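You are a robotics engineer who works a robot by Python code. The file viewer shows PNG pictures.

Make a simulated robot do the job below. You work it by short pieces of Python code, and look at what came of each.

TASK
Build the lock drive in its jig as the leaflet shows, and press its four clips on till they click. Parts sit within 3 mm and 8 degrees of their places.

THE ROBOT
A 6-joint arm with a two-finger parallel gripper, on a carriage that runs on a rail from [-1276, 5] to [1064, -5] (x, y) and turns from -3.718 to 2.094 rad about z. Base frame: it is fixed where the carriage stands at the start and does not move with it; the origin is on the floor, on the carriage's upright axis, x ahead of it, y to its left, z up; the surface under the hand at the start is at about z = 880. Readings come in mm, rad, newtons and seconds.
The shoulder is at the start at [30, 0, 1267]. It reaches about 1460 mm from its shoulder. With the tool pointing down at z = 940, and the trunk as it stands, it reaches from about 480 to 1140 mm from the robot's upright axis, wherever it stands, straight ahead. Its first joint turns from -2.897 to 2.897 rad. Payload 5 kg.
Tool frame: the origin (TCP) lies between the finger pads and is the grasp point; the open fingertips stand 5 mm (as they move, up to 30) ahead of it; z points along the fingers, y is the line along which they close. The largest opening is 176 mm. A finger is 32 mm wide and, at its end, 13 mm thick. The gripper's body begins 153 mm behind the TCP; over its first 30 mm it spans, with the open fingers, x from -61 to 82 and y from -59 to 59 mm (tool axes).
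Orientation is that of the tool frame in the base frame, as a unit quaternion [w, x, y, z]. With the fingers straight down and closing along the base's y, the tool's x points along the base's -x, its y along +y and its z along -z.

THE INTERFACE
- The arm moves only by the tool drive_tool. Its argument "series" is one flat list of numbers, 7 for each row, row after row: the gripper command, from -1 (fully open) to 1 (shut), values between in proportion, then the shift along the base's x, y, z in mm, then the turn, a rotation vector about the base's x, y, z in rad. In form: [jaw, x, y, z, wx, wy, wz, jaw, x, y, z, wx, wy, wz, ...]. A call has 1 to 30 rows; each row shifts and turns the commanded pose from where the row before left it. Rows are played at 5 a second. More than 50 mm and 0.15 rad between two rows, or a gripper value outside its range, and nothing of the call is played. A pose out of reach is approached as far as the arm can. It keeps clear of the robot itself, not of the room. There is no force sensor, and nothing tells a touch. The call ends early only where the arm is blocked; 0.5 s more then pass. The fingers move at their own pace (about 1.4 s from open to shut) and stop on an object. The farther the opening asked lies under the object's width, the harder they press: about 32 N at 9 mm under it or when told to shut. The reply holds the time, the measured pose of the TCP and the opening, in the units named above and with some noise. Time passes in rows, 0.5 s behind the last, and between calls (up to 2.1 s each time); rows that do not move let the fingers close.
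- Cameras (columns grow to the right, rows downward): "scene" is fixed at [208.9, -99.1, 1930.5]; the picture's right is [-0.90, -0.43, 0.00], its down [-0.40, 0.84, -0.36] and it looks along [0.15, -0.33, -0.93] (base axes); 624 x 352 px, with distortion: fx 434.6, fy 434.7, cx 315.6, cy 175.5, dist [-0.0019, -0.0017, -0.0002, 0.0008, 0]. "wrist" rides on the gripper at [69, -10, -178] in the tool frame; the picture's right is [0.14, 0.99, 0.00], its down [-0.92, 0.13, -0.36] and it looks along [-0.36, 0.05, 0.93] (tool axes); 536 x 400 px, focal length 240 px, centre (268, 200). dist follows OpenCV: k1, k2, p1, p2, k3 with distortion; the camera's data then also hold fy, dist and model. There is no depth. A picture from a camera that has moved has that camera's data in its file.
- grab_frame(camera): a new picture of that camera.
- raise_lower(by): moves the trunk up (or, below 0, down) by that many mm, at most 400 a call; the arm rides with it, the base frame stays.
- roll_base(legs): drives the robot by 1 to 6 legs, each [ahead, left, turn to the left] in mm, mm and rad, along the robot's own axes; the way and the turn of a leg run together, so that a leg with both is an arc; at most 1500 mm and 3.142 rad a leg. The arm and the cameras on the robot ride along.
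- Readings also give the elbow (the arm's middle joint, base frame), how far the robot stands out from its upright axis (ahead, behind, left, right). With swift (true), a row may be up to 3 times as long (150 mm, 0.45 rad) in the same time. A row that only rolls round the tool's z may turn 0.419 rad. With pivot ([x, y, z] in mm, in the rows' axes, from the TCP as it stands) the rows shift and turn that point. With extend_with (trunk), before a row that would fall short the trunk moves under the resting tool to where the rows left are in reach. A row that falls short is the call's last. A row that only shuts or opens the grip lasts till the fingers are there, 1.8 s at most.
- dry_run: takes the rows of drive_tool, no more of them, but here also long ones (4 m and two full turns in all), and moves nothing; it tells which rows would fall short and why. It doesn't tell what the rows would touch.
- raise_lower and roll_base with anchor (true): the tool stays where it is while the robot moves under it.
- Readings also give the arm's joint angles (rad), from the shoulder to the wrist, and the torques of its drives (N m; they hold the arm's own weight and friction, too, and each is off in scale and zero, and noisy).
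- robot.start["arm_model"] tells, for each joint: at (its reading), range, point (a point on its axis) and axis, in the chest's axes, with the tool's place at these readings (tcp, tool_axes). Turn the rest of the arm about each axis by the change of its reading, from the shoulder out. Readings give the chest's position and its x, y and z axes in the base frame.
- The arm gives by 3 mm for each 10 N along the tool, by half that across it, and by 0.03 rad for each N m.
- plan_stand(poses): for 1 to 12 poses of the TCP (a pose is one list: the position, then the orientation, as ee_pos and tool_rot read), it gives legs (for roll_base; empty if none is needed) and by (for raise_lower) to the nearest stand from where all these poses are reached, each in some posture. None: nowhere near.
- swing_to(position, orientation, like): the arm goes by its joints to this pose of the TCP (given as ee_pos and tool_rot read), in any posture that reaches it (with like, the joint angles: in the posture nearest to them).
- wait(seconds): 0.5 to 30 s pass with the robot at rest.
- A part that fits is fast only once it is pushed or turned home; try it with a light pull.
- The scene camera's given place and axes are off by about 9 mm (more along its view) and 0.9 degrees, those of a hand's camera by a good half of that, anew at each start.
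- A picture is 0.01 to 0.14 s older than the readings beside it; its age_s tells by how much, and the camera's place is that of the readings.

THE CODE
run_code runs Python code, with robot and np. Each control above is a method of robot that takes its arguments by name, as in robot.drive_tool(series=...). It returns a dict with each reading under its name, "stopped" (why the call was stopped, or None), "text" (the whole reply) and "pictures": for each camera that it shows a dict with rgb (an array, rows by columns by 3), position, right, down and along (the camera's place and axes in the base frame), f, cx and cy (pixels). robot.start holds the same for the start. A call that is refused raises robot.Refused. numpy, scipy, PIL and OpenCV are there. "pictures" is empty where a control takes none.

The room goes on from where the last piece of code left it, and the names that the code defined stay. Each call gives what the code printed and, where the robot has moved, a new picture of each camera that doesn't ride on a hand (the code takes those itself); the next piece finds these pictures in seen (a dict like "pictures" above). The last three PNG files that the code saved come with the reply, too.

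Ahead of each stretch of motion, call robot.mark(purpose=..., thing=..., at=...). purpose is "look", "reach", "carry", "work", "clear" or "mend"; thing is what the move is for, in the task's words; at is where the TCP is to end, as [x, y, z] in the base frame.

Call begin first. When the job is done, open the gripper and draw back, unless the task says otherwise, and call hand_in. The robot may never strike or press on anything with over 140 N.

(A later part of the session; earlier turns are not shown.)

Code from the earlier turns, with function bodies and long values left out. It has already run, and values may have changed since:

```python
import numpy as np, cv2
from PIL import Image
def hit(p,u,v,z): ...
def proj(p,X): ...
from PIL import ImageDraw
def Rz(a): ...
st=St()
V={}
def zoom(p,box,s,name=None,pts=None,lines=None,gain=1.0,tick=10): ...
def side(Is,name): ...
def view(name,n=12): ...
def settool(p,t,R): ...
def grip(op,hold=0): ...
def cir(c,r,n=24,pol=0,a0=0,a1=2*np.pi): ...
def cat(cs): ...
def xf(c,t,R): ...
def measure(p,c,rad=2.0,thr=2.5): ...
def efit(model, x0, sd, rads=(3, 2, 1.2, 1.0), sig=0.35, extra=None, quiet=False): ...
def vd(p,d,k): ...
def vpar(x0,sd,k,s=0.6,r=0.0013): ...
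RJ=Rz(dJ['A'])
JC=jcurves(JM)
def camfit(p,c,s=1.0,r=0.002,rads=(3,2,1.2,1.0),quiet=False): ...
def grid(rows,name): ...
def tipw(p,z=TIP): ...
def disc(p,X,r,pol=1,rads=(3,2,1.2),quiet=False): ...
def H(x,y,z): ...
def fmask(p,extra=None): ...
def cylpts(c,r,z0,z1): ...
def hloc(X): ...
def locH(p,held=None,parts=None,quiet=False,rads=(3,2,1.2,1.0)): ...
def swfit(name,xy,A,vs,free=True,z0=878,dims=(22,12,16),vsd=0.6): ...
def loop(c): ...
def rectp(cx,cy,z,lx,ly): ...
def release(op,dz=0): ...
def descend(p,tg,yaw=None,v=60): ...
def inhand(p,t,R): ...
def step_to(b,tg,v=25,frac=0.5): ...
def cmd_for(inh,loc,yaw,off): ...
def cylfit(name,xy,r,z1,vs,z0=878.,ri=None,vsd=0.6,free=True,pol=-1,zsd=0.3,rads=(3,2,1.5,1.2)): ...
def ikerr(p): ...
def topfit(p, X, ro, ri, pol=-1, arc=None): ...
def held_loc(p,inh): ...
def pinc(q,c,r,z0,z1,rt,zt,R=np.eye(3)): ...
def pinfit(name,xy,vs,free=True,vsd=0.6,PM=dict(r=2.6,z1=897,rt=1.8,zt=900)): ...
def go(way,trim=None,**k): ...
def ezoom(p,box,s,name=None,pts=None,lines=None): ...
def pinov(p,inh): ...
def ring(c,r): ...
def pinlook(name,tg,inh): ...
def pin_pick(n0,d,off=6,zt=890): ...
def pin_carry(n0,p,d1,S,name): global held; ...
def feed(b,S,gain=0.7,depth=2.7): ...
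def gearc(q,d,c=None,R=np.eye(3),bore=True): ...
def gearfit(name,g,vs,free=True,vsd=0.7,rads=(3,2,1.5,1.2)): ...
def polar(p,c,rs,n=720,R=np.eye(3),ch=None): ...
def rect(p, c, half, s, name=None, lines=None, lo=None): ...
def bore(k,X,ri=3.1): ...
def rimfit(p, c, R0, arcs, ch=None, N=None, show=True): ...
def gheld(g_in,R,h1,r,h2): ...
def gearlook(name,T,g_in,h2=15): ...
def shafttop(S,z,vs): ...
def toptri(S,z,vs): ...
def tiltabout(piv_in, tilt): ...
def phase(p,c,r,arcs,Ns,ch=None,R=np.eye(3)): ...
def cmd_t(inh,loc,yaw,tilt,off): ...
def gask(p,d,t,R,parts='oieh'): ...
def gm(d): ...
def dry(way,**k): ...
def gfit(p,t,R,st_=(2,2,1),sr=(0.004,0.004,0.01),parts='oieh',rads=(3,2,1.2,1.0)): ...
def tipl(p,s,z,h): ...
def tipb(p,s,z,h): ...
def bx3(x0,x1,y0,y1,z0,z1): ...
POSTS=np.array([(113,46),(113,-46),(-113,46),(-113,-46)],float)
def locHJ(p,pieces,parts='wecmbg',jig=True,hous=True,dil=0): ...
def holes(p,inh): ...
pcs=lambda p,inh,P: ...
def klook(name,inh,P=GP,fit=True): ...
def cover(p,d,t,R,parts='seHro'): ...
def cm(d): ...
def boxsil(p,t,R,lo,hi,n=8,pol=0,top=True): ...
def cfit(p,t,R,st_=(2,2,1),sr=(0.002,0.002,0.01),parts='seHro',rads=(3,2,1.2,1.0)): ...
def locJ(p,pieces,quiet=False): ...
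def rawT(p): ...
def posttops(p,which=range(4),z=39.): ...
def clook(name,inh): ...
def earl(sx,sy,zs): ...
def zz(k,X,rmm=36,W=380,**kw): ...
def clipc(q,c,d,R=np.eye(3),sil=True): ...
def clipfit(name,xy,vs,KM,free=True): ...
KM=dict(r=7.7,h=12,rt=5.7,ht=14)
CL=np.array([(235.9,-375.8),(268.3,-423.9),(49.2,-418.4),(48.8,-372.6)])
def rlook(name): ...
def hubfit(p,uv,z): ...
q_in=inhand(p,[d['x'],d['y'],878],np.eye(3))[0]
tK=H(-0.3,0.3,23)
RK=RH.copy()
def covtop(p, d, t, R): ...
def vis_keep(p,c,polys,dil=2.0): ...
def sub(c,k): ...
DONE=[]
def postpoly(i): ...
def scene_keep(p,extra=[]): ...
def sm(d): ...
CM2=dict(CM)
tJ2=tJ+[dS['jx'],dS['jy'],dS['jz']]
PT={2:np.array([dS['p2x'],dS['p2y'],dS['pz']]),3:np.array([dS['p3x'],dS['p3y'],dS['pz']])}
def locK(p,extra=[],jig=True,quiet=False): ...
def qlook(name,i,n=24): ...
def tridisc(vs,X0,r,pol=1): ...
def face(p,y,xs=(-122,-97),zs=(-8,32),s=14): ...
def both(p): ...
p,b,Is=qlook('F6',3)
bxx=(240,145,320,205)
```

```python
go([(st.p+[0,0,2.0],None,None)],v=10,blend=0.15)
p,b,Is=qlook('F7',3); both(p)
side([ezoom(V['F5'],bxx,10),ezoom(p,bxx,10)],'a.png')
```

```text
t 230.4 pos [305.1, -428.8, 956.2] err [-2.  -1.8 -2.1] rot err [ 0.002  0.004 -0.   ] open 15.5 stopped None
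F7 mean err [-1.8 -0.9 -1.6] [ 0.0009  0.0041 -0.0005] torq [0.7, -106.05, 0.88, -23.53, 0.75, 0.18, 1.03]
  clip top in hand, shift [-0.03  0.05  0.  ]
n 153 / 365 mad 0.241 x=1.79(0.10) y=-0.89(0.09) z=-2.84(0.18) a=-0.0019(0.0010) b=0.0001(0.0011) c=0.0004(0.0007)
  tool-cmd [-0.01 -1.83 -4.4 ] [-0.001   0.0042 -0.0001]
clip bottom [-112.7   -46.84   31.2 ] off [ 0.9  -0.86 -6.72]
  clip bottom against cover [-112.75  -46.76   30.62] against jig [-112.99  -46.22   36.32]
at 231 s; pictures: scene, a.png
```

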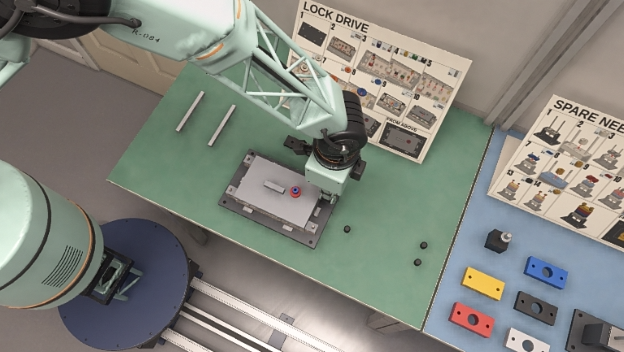

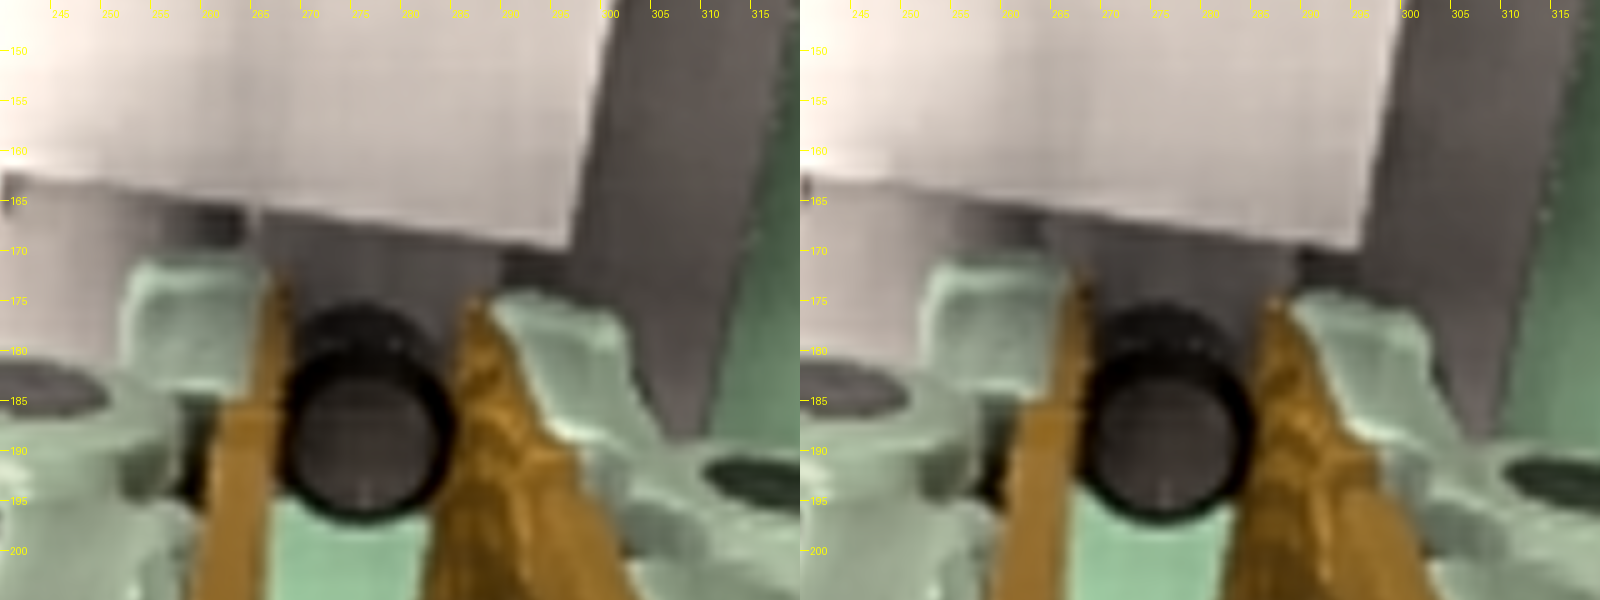

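```python
go([(st.p+[0,0,-4.8],None,None)],v=12,blend=0.15)
robot.mark(purpose='clear',thing='first clip',at=[307,-427,972])
release(26,0); DONE.append(3)
robot.mark(purpose='reach',thing='second clip',at=[232,-376,912])
hv=np.array([CL[0][0]-4.6+1.4,CL[0][1]-0.45+0.7,931])
go([([st.p[0],st.p[1],974],None,26,dict(v=110)),([250,-388,968],None,26),(hv+[0,0,16],None,26),(hv,None,26,dict(v=90))])
p=view('N0',24)
d,I=clipfit('k1',CL[0],['N0'],KM,free=False); print(tipw(p))
zoom(p,(150,0,510,260),4,'a.png')
```

```text
t 231.3 pos [305.1, -427.3, 953.8] err [-2.  -0.3  0.3] rot err [-0.002  0.002 -0.   ] open 15.5 stopped None
t 232.0 pos [303.7, -428.6, 952.3] err [-3.4 -1.6 -1.2] rot err [ 0.  0. -0.] open 25.9 stopped None
t 233.7 pos [230.0, -377.2, 927.7] err [-2.7 -1.6 -3.3] rot err [ 0.002 -0.002 -0.   ] open 25.9 stopped None
N0 mean err [-2.  -1.1 -2.4] [ 0.0008 -0.0023 -0.0004] torq [0.87, -105.08, 0.62, -23.14, 0.64, 0.71, 0.79]
k1 {'x': 236.39, 'y': -375.17, 'r': 7.7, 'z0': 878.0, 'rt': 5.7, 'ht': 14.0}
[ 231.38591378 -376.21690291  898.90494444]
at 234 s; pictures: scene, a.png
```

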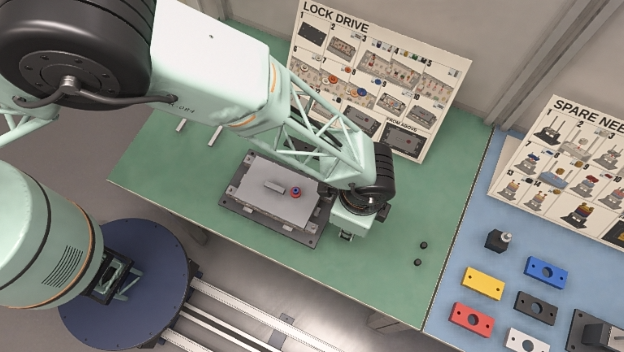

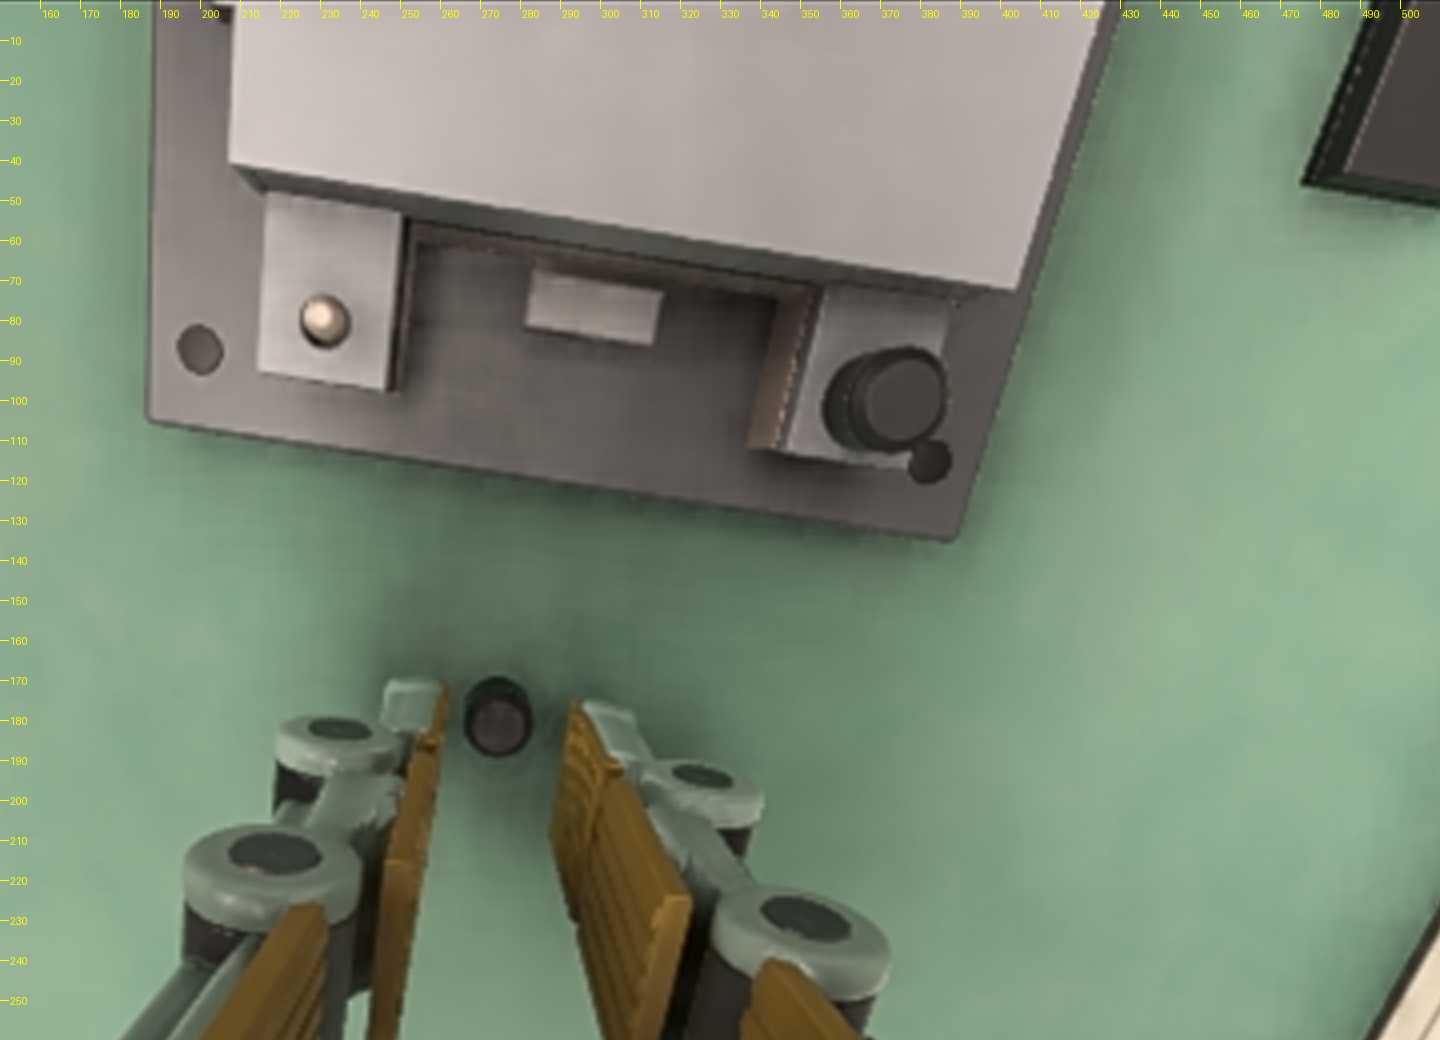

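```python
descend(p,[d['x']-4,d['y'],881.0],v=60)
grip(4)
p=view('N1',24); print(tipw(p))
d,I=clipfit('k1',(d['x'],d['y']),['N1'],KM,free=False); q_in0=inhand(p,[d['x'],d['y'],878],np.eye(3))[0]; print(q_in0)
def remeasure(vs,free_posts,clips=()):
    KP={}
    for k in vs: q=V[k]; rawT(q); fmask(q); KP[k]=scene_keep(q)
    x0=dict(jx=0,jy=0,jz=0,jc=0); sd=dict(jx=1,jy=1,jz=0.3,jc=0.005)
    for i in free_posts: x0['x%d'%i]=PT[i][0]; x0['y%d'%i]=PT[i][1]; sd['x%d'%i]=sd['y%d'%i]=1
    for i in clips:
        x0.update({'x%d'%i:PT[i][0],'y%d'%i:PT[i][1],'z%d'%i:28.2}); sd.update({'x%d'%i:0.5,'y%d'%i:0.5,'z%d'%i:3})
    for k in vs: vpar(x0,sd,k+'_',1.5,0.0013)
    def sm(d):
        o=[]
        for k in vs:
            q=vd(V[k],d,k+'_'); c=cat([sub(covtop(q,CM2,tK,RK),KP[k][0]),sub(xf(JC,tJ2+[d['jx'],d['jy'],d['jz']],Rz(d['jc'])@RJ),KP[k][1])]+[cir(H(d['x%d'%i],d['y%d'%i],PT[i][2]),1.67,14,1) for i in free_posts]+[clipc(q,H(d['x%d'%i],d['y%d'%i],d['z%d'%i]),KM) for i in clips]); o.append((q,c))
        return o
    dd=efit(sm,x0,sd,rads=(3,2,1.5,1.2,1.0),quiet=True); print({k:round(float(v),3) for k,v in dd.items() if '_' not in k}); M=sm(dd)
    for k,(q,c) in zip(vs,M): settool(V[k],*q['T'])
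    return dd,[ezoom(q,(int(u-20),int(v-20),int(u+20),int(v+20)),9,pts=proj(q,c[0])) for q,c in M for i in list(free_posts)+list(clips) for u,v in [proj(q,H(*POSTS[i],36))] if 20<u<516 and 20<v<380]
dd,Is=remeasure(['N0','N1'],[2],[3]); side(Is,'a.png')
print('N1 TCP z, cover frame',V['N1']['T'][0][2])
```

```text
descend [  1.01   1.05 -17.9 ] 0
t 234.7 pos [231.3, -376.3, 911.9] err [-2.4 -1.8 -1.2] rot err [ 0.  0. -0.] open 25.9 stopped None
t 235.4 pos [230.6, -376.6, 910.0] err [-3.1 -2.1 -3.1] rot err [ 0.  0. -0.] open 15.9 stopped None
N1 mean err [-1.7 -1.4 -2.3] [ 0.0004 -0.0009  0.0001] torq [1.61, -105.65, 1.13, -20.38, 0.89, 0.75, 0.9]
[ 232.61644598 -375.45989174  881.07928285]
k1 {'x': 236.35, 'y': -375.58, 'r': 7.7, 'z0': 878.0, 'rt': 5.7, 'ht': 14.0}
[ 4.32812615 -0.32372325 32.78249314]
{'jx': 1.627, 'jy': -0.185, 'jz': 0.711, 'jc': 0.0, 'x2': -113.227, 'y2': 45.814, 'x3': -113.115, 'y3': -45.412, 'z3': 32.351}
N1 TCP z, cover frame 910.8558342639824
at 235 s; pictures: scene, a.png
```

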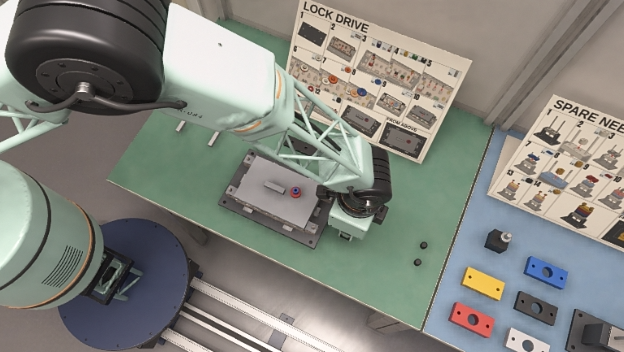

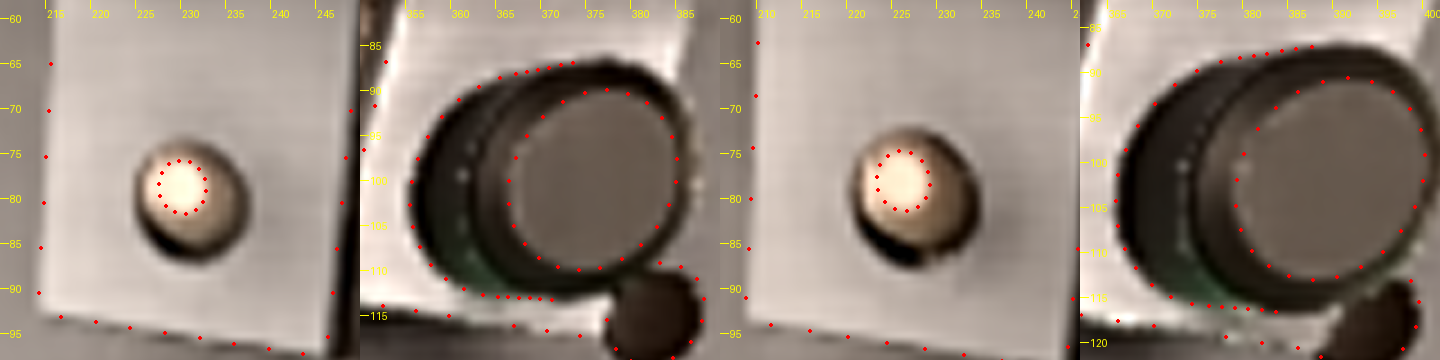

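```python
q_in=q_in0; PT[2]=np.array([dd['x2'],dd['y2'],PT[2][2]]); tJ2=tJ2+[dd['jx'],dd['jy'],dd['jz']]
sh=V['N1']['T'][0]-V['N1']['cmd'][0]; print('tool-cmd in cover frame',sh, V['N0']['T'][0]-V['N0']['cmd'][0])
tg=cmd_t(q_in,PT[2]+[0.25,0,3.0],-np.pi,np.zeros(3),[sh[0]+0.2,sh[1],-1.2]); print(tg)
robot.mark(purpose='carry',thing='second clip',at=[float(x) for x in tg])
go([(st.p+[0,0,40],None,None,dict(v=130)),([st.p[0]+18,st.p[1]+10,977],None,None,dict(v=150)),([tg[0]-1,tg[1]-0.5,978],None,None,dict(v=140)),(tg,None,None,dict(v=45))],blend=0.3)
p,b,Is=qlook('N2',2); both(p); side(Is,'a.png')
```

```text
tool-cmd in cover frame [-0.48073446 -2.56255381 -2.23922129] [-0.77559769 -2.11905206 -2.36364104]
[ 307.34009852 -333.66489757  964.80869226]
t 237.5 pos [305.0, -334.1, 963.1] err [-2.3 -0.4 -1.7] rot err [ 0.  0. -0.] open 15.9 stopped None
N2 mean err [-1.5 -0.3 -2. ] [ 0.     -0.0006 -0.0004] torq [0.23, -95.47, 0.73, -19.62, 0.98, 0.73, 0.76]
  clip top in hand, shift [-0.02  0.03  0.  ]
n 111 / 299 mad 0.128 x=0.90(0.10) y=-1.52(0.10) z=0.13(0.20) a=0.0019(0.0012) b=-0.0010(0.0011) c=-0.0010(0.0008)
  tool-cmd [-0.56 -1.81 -1.82] [ 0.002  -0.0015 -0.0014]
clip bottom [-113.21   46.63   40.31] off [0.02 0.81 2.38]
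  clip bottom against cover [-113.28   46.57   39.91] against jig [-112.62   47.06   40.12]
at 237 s; pictures: scene, a.png
```

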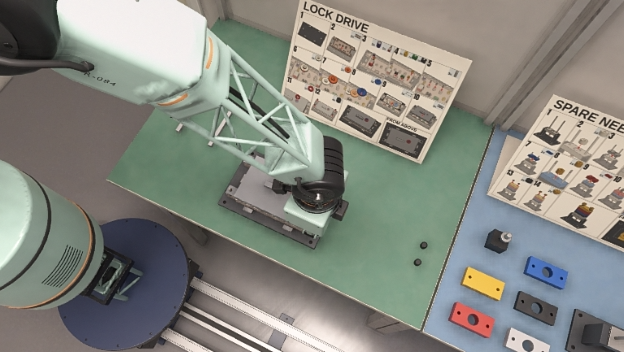

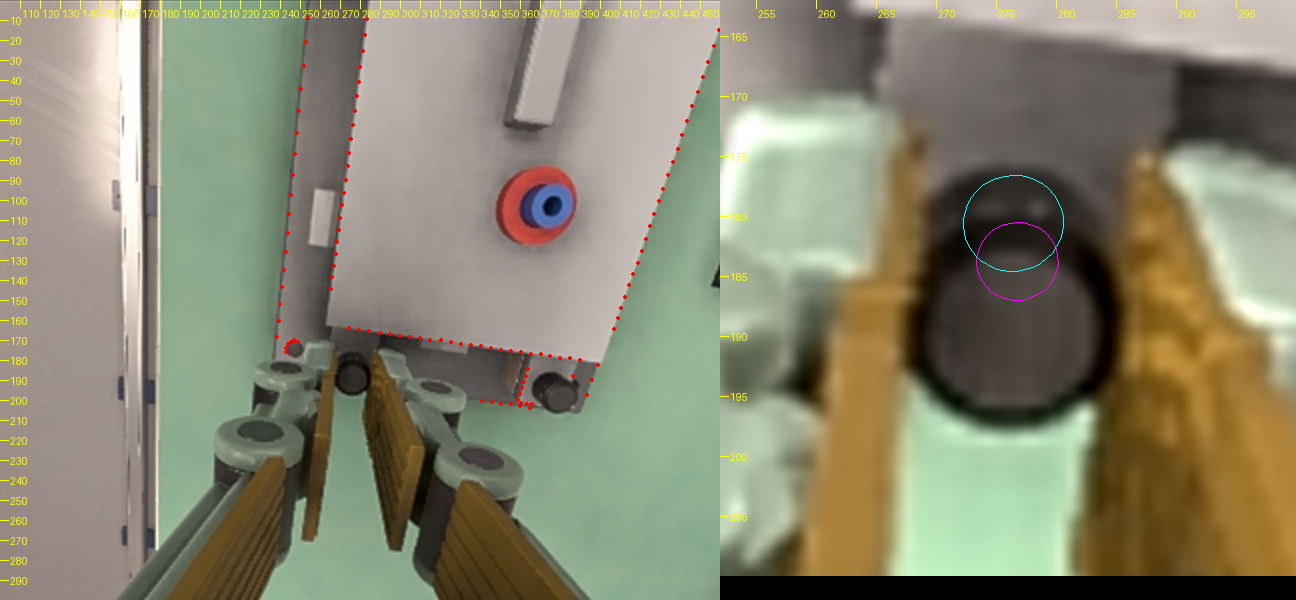

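```python
go([(st.p+[0.2,-0.7,0],None,None,dict(v=4)),(st.p+[0.2,-0.7,-5.2],None,None)],v=12,blend=0.15)
p,b,Is=qlook('N3',2); side(Is,'a.png')
```

```text
t 238.5 pos [305.2, -335.5, 958.5] err [-2.3 -1.1 -1.1] rot err [ 0.  0. -0.] open 15.9 stopped None
N3 mean err [-1.9 -1.8 -0.6] [-0.0007 -0.0007 -0.0006] torq [1.88, -94.22, 1.84, -17.75, 0.95, 0.81, 0.71]
  clip top in hand, shift [-0.01  0.02  0.  ]
n 111 / 298 mad 0.138 x=2.01(0.10) y=-0.11(0.09) z=-0.47(0.19) a=0.0023(0.0012) b=-0.0002(0.0011) c=-0.0007(0.0008)
  tool-cmd [ 0.13 -1.93 -1.08] [ 0.0015 -0.0009 -0.0012]
clip bottom [-112.33   45.8    35.85] off [ 0.89 -0.02 -2.07]
at 238 s; pictures: scene, a.png
```

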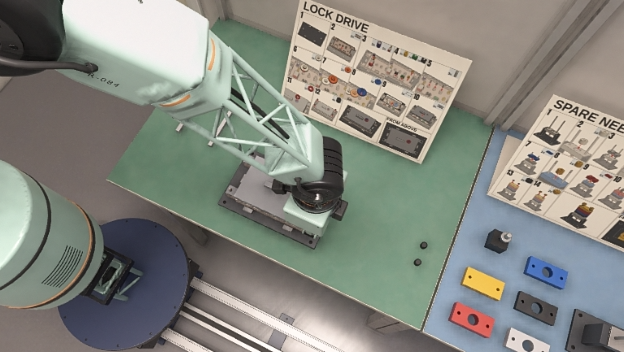

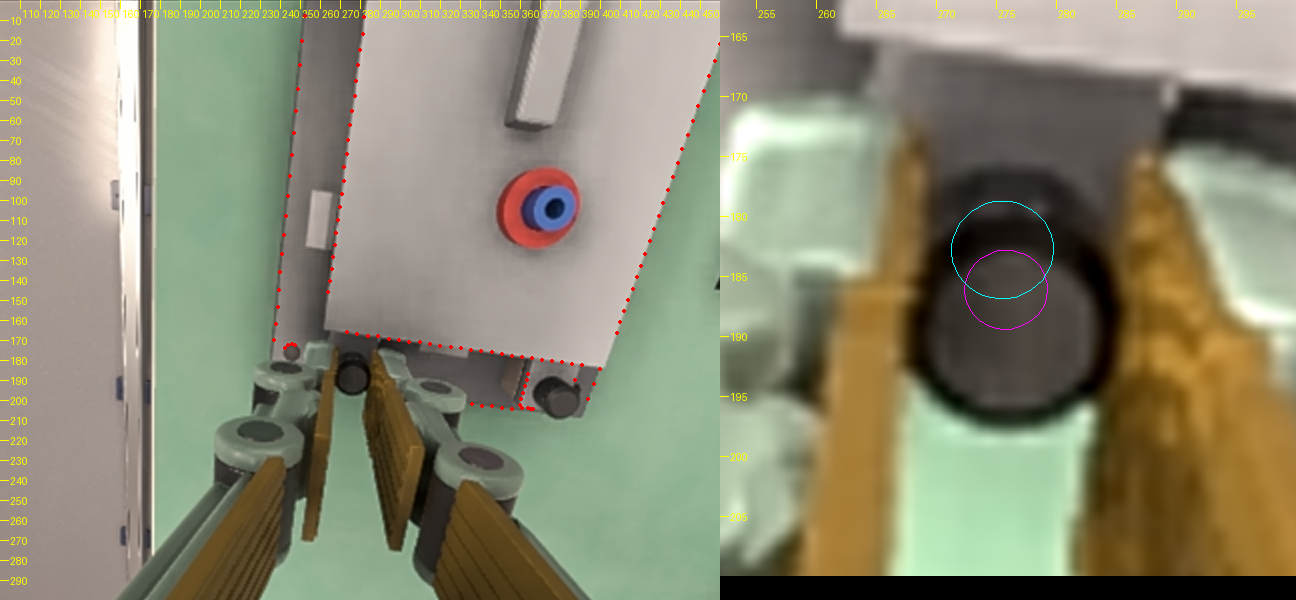

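```python
robot.mark(purpose='work',thing='second clip',at=[307,-334,952])
go([(st.p+[-0.4,0,-3],None,None),(st.p+[-0.4,0,-14.3],None,None)],v=14,blend=0.2)
p,b,Is=qlook('N4',2); both(p); side(Is,'a.png')
```

```text
t 240.0 pos [304.9, -336.3, 953.9] err [-2.2 -1.9  8.6] rot err [ 0.  0. -0.] open 15.9 stopped None
N4 mean err [-2.  -1.1  8.4] [-0.0004 -0.0004 -0.0007] torq [0.98, -69.47, 1.37, -14.41, 0.86, -0.67, 0.81]
  clip top in hand, shift [0.01 0.04 0.  ]
n 110 / 298 mad 0.126 x=2.00(0.09) y=-1.01(0.09) z=-0.47(0.20) a=0.0021(0.0012) b=-0.0009(0.0011) c=-0.0014(0.0008)
  tool-cmd [ 0.01 -2.11  7.94] [ 0.0017 -0.0013 -0.0021]
clip bottom [-112.84   45.62   30.57] off [ 0.39 -0.2  -7.36]
  clip bottom against cover [-112.9    45.53   30.24] against jig [-112.43   46.13   30.02]
at 240 s; pictures: scene, a.png
```

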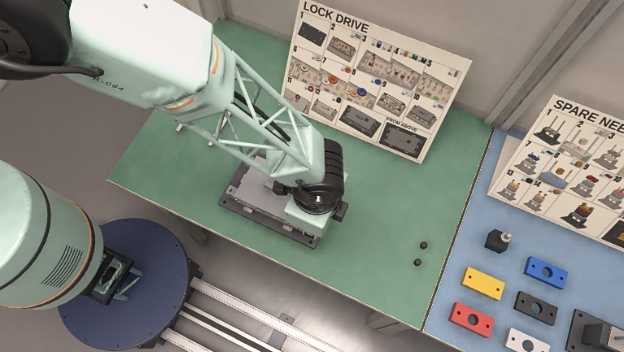

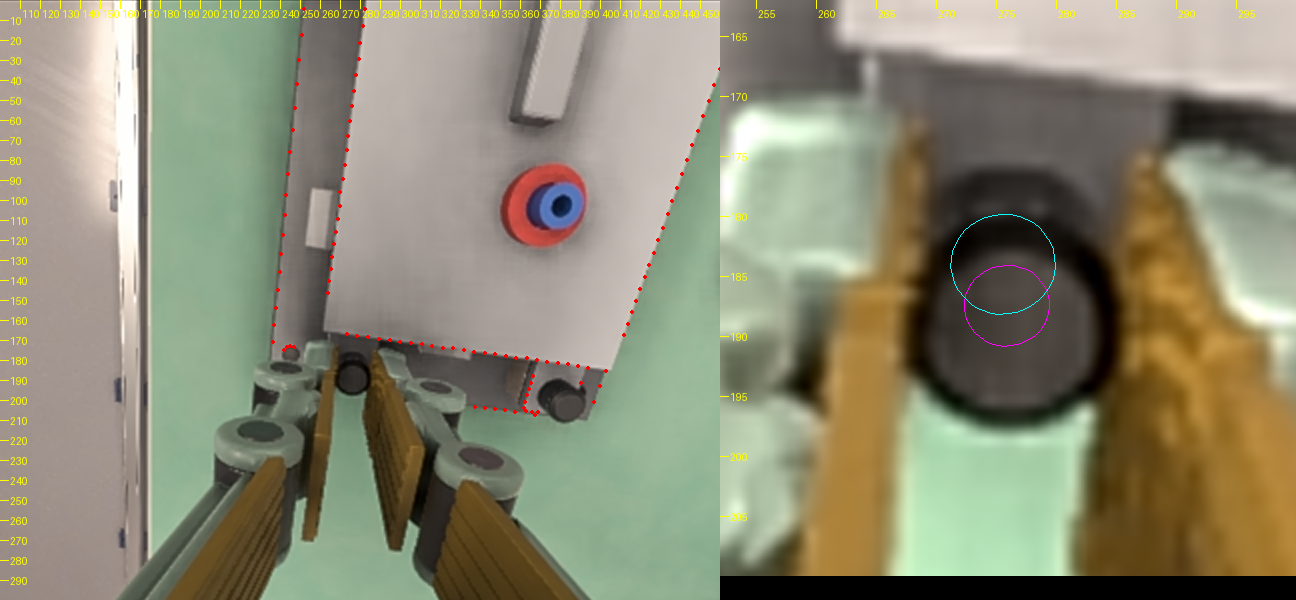

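```python
go([(st.p+[0,0,9.5+3.6],None,None)],v=16,blend=0.2)
p,b,Is=qlook('N5',2); both(p)
bxx=(225,145,305,205); side([ezoom(V['N4'],bxx,10),ezoom(p,bxx,10)],'a.png')
```

```text
t 241.7 pos [306.3, -335.8, 956.6] err [-0.8 -1.4 -1.8] rot err [ 0.002  0.002 -0.002] open 15.9 stopped None
N5 mean err [-1.4 -1.7 -1.8] [ 0.0012  0.002  -0.0007] torq [4.19, -98.91, 0.81, -21.68, 0.73, 0.28, 0.74]
  clip top in hand, shift [-0.02  0.02  0.  ]
n 110 / 298 mad 0.204 x=1.61(0.10) y=-0.34(0.10) z=-2.36(0.21) a=0.0007(0.0012) b=-0.0007(0.0011) c=-0.0021(0.0008)
  tool-cmd [ 0.23 -2.   -4.15] [ 0.0019  0.0013 -0.0029]
clip bottom [-112.71   45.73   31.57] off [ 0.51 -0.08 -6.36]
  clip bottom against cover [-112.7    45.74   31.2 ] against jig [-112.34   46.19   33.56]
at 242 s; pictures: scene, a.png
```

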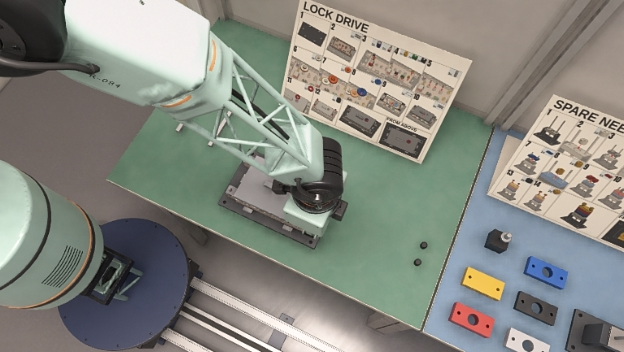

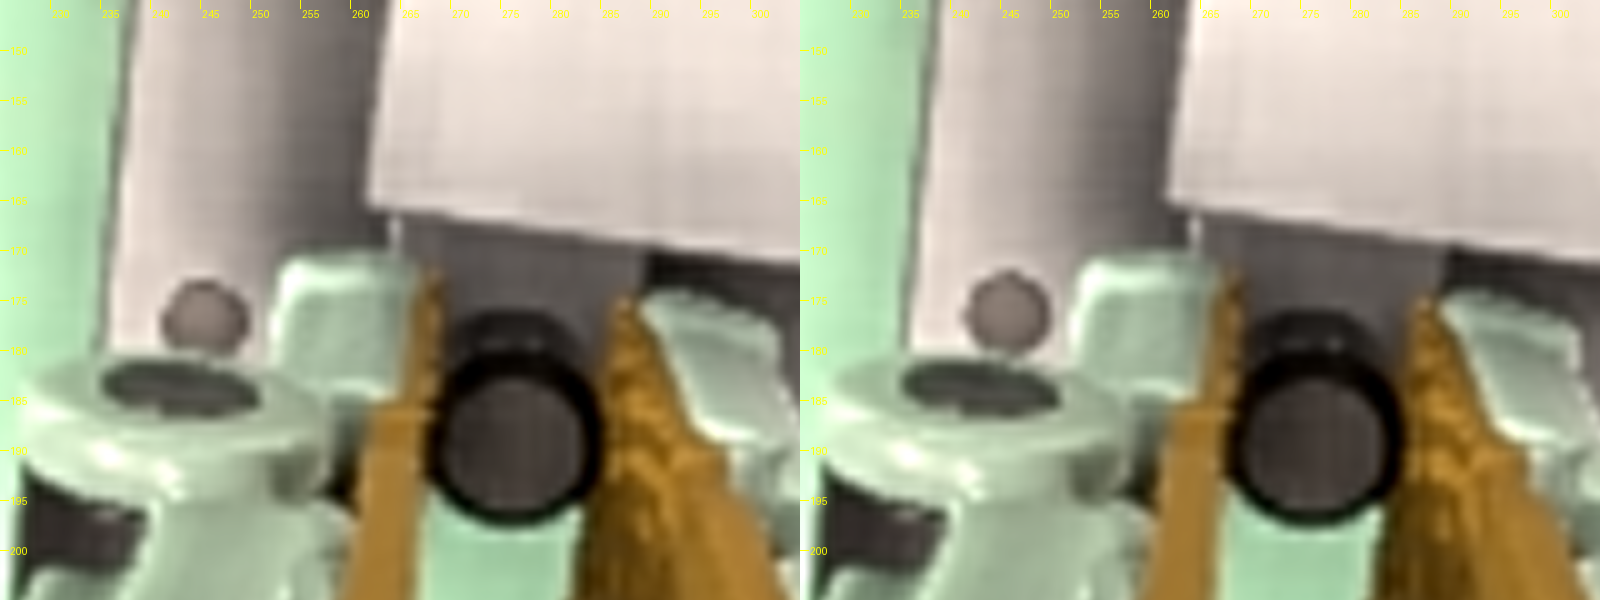

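```python
go([(st.p+[0,0,-4.0],None,None)],v=12,blend=0.15)
robot.mark(purpose='clear',thing='second clip',at=[307,-334,972])
release(26,0); DONE.append(2)
robot.mark(purpose='reach',thing='third clip',at=[52,-373,912])
hv=np.array([CL[3][0]+3.4+1.8,CL[3][1]-0.45+0.8,932])
go([([st.p[0],st.p[1],974],None,26,dict(v=110)),([90,-367,968],None,26,dict(v=250)),(hv+[0,0,16],None,26),(hv,None,26,dict(v=90))])
p=view('T0',24)
d,I=clipfit('k4',CL[3],['T0'],KM,free=False); print(tipw(p))
side([zoom(p,(180,100,400,260),4),I[0]],'a.png')
```

```text
t 242.5 pos [305.1, -335.5, 952.3] err [-2.  -1.1 -2.1] rot err [ 0.    -0.002 -0.   ] open 15.9 stopped None
t 243.3 pos [305.1, -335.6, 952.3] err [-2.  -1.2 -2.1] rot err [ 0.    -0.004 -0.   ] open 25.5 stopped None
t 245.5 pos [49.9, -372.8, 930.2] err [-4.1 -0.6 -1.8] rot err [-0.002 -0.004 -0.   ] open 25.5 stopped None
T0 mean err [-3.7 -0.5 -1.9] [-0.0007 -0.0037 -0.0009] torq [0.2, -123.08, 1.2, -28.63, 0.83, 1.06, 0.86]
k4 {'x': 48.42, 'y': -372.13, 'r': 7.7, 'z0': 878.0, 'rt': 5.7, 'ht': 14.0}
[  51.0409245  -372.30243014  900.42462399]
at 246 s; pictures: scene, a.png
```

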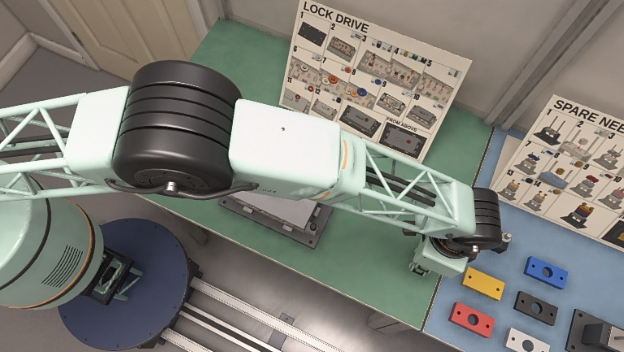

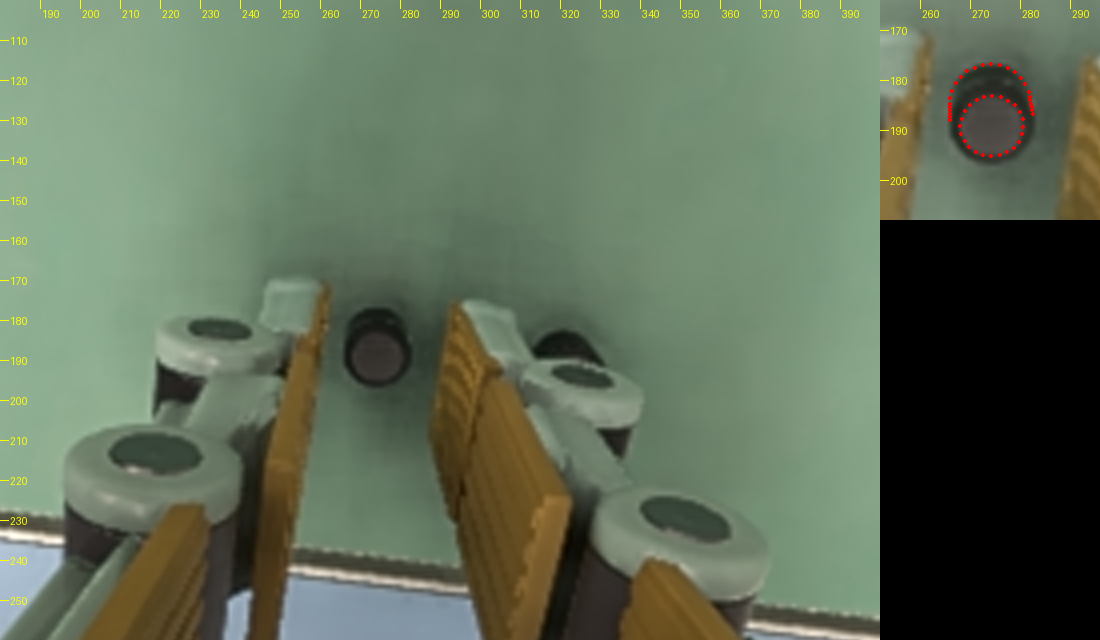

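```python
descend(p,[d['x']+4,d['y'],881.0],v=60)
grip(4)
p=view('T1',24); print(tipw(p))
d,I=clipfit('k4',(d['x'],d['y']),['T1'],KM,free=False); q_in=inhand(p,[d['x'],d['y'],878],np.eye(3))[0]; print(q_in)
for k in ['R1','R0','K1','P3','N4','T1']: print(k,V[k]['cmd'][0].round(0),V[k]['q'], {a:b for a,b in V[k]['r'].items() if 'chest' in a and 'pos' in a or a=='elbow'})
PT[0]=np.array([112.6,46.2,37.9]); PT[1]=np.array([112.6,-45.8,37.9])
tg=cmd_t(q_in,PT[0]+[0,0,3.0],-np.pi,np.zeros(3),[-0.8,-1.5,-1.5]); print(tg)
way=[(st.p+[0,0,40],None,None,dict(v=130)),([st.p[0]+50,st.p[1]+6,982],None,None),([tg[0]-17,tg[1],982],None,None,dict(v=250)),(tg+[0,0,10],None,None),(tg+[0,0,-20],None,None)]
dry(way)
```

```text
descend [  1.38   0.17 -19.42] 0
t 246.8 pos [52.2, -374.7, 911.7] err [-3.2 -2.6 -0.9] rot err [ 0.  0. -0.] open 25.5 stopped None
t 247.5 pos [52.2, -374.8, 911.4] err [-3.2 -2.7 -1.2] rot err [ 0.  0. -0.] open 15.8 stopped None
T1 mean err [-2.8 -1.8 -0.6] [-0.0002  0.0003  0.0002] torq [0.59, -122.01, -0.57, -28.19, 1.09, 0.64, 0.62]
[  53.16916286 -373.45267821  882.26703336]
k4 {'x': 48.59, 'y': -373.79, 'r': 7.7, 'z0': 878.0, 'rt': 5.7, 'ht': 14.0}
[-3.98218874 -0.11531317 33.96858077]
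R1 [ 561. -386.  922.] [2.398, 0.738, 0.0, 2.293, 0.007, 0.108, 0.737] {'elbow': [627.9, -323.6, 1715.8], 'chest position': [945.6, -3.9, 1267.0]}
R0 [ 561. -388.  941.] [2.396, 0.703, 0.0, 2.293, 0.005, 0.145, 0.738] {'elbow': [641.4, -310.5, 1733.3], 'chest position': [945.6, -3.8, 1267.0]}
K1 [ 715. -533.  904.] [2.018, 0.785, 0.0, 2.197, -0.134, 0.218, 1.269] {'elbow': [766.2, -446.7, 1693.1], 'chest position': [945.7, -3.9, 1267.1]}
P3 [ 448. -395.  947.] [2.416, 0.703, 0.0, 2.244, 0.002, 0.195, 0.724] {'elbow': [547.5, -306.2, 1733.7], 'chest position': [857.8, -3.8, 1266.6]}
N4 [ 307. -334.  945.] [2.684, 0.803, 0.0, 1.873, 0.003, 0.468, 0.456] {'elbow': [529.6, -225.3, 1685.5], 'chest position': [946.9, -3.6, 1266.9]}
T1 [  55. -372.  913.] [2.763, 1.119, 0.0, 1.145, 0.002, 0.88, 0.379] {'elbow': [414.9, -228.0, 1509.2], 'chest position': [946.0, -4.1, 1266.7]}
[ 541.74733675 -334.69695725  966.26858077]
15 every row is in reach
at 248 s; pictures: scene
```

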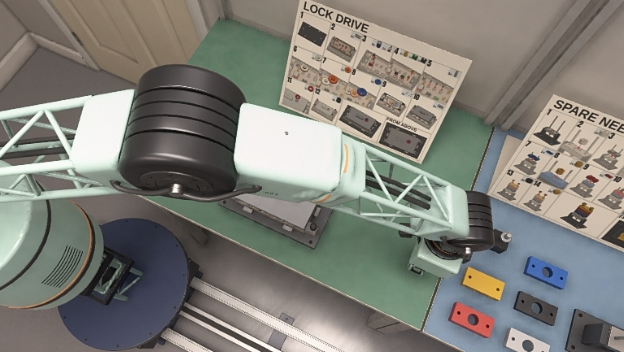

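```python
robot.mark(purpose='carry',thing='third clip',at=[float(x) for x in tg])
go([(st.p+[0,0,40],None,None,dict(v=130)),([st.p[0]+60,st.p[1]+10,984],None,None),([300,-338,985],None,None,dict(v=260)),([tg[0]-14,tg[1],981],None,None,dict(v=240))])
p=view('T2',24)
tJ2_old=tJ2.copy()
dd,Is=remeasure(['T2'],[0,1]); grid([Is,[zoom(p,(150,60,480,300),4)]],'a.png')
```

```text
t 250.8 pos [525.8, -336.0, 981.8] err [-1.9 -1.3  0.8] rot err [ 0.    -0.002 -0.   ] open 15.8 stopped None
T2 mean err [-1.5 -1.   0.3] [-0.0002 -0.0019  0.0001] torq [-0.52, -74.54, 0.95, -10.8, 0.22, 0.48, 0.93]
{'jx': 2.273, 'jy': -1.203, 'jz': 0.101, 'jc': 0.001, 'x0': 115.207, 'y0': 46.241, 'x1': 113.155, 'y1': -46.222}
at 251 s; pictures: scene, a.png
```

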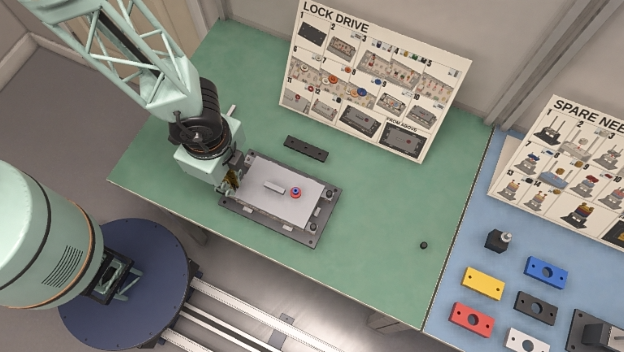

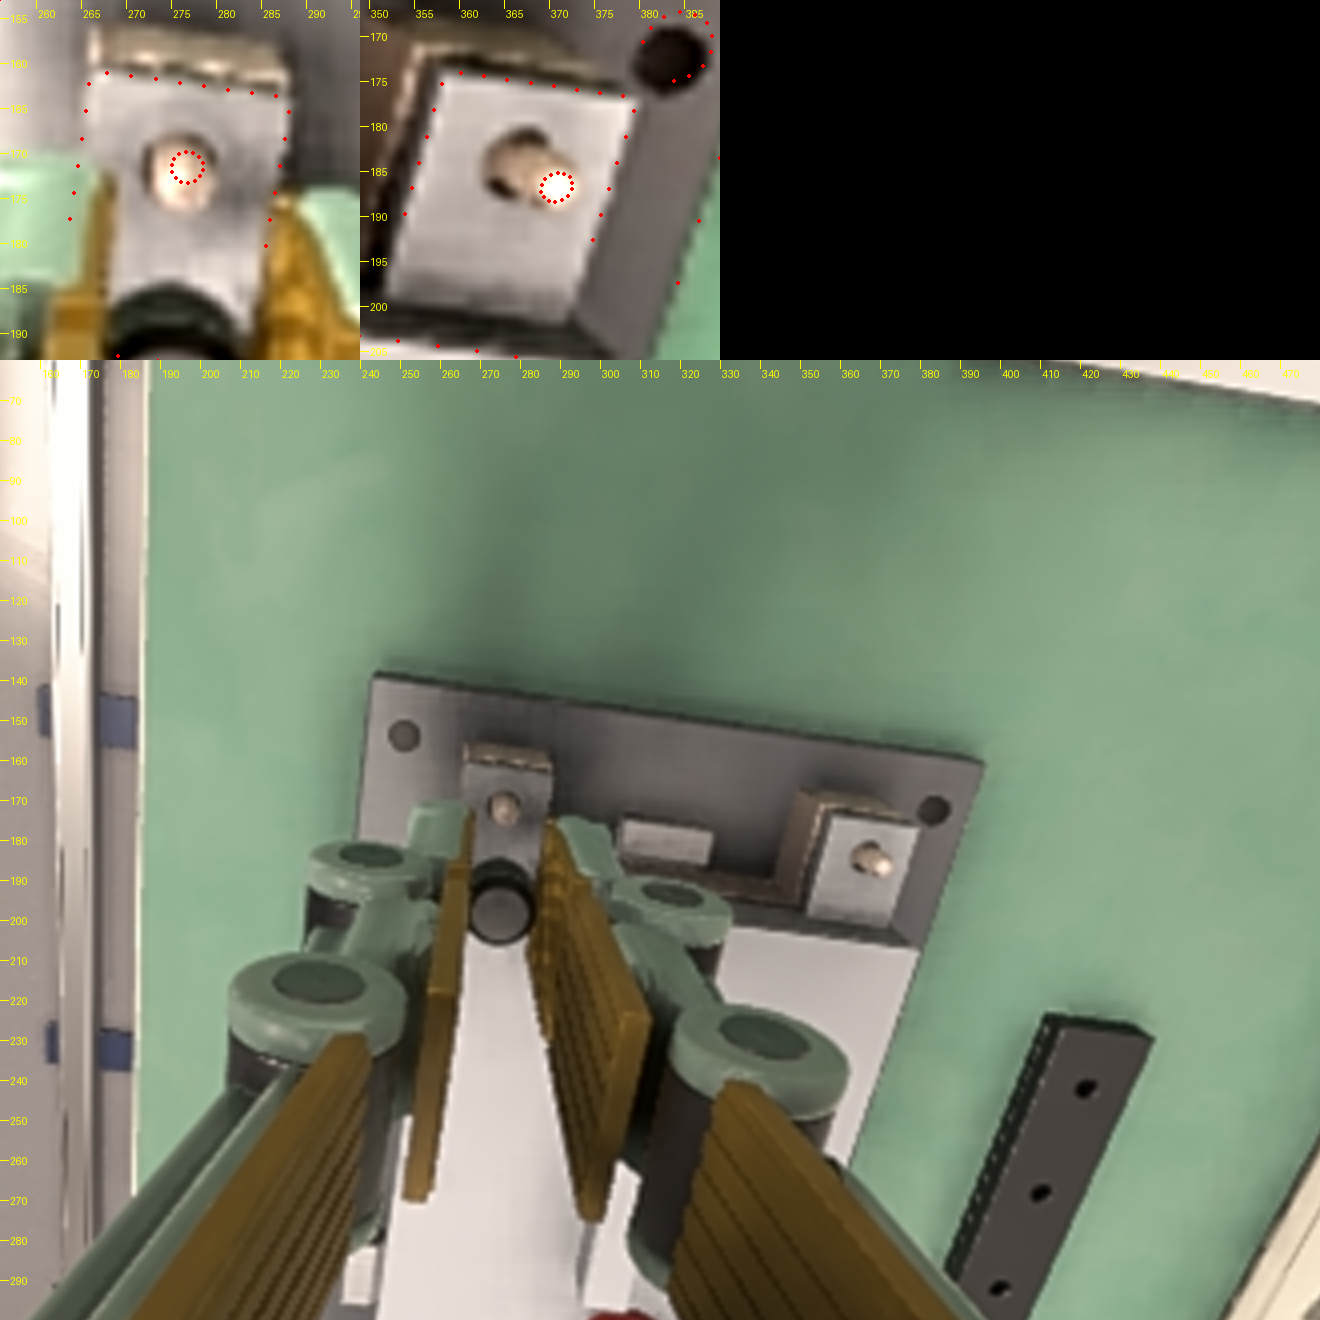

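```python
p=V['T2']; rawT(p); t,R=p['T']; X=t+R@q_in; ex=[cylpts(X,8.2,X[2],X[2]+14)]; fmask(p,ex); k,kj=scene_keep(p)
c=sub(covtop(p,CM2,tK,RK),k); camfit(p,c,2.0,0.0013); print(p['T'][0]-p['cmd'][0])
q=dict(p); q.pop('mask')
out=[]
for i,uv in((0,(275.9,173.0)),(1,(370.7,186.6))):
    X=hit(p,*uv,H(0,0,37.9)[2]); X=disc(q,X,1.67,1,rads=(1.2,1.0)); print(i,hloc(X).round(2)); out.append(hloc(X))
Is=[]
for i in(0,1):
    u,v=proj(p,H(*out[i])); bb=(int(u-10),int(v-11),int(u+10),int(v+9))
    Is+=[ezoom(p,bb,22),ezoom(p,bb,22,lines=[ring(H(*out[i]),1.67),(ring(H(out[i][0],out[i][1],35.5),3),(0,255,255)),(ring(tK+RK@np.r_[POSTS[i],5.24],3.85),(255,255,0))])]
m,n,ok=measure(p,c,1.2)
grid([Is,[zoom(p,(220,120,420,400),3,pts=m[ok])]],'a.png')
```

```text
n 61 / 158 mad 0.111 x=2.69(0.13) y=-0.17(0.17) z=0.03(0.30) a=0.0004(0.0013) b=0.0004(0.0011) c=0.0009(0.0010)
[ 1.22779794 -1.14183856  0.36371436]
n 23 / 24 mad 0.292 x=537.88(0.17) y=-334.49(0.15) r=1.68(0.10)
0 [113.52  47.79  37.9 ]
n 24 / 24 mad 0.079 x=537.36(0.11) y=-428.54(0.11) r=1.61(0.07)
1 [113.22 -46.25  37.9 ]
at 251 s; pictures: a.png
```

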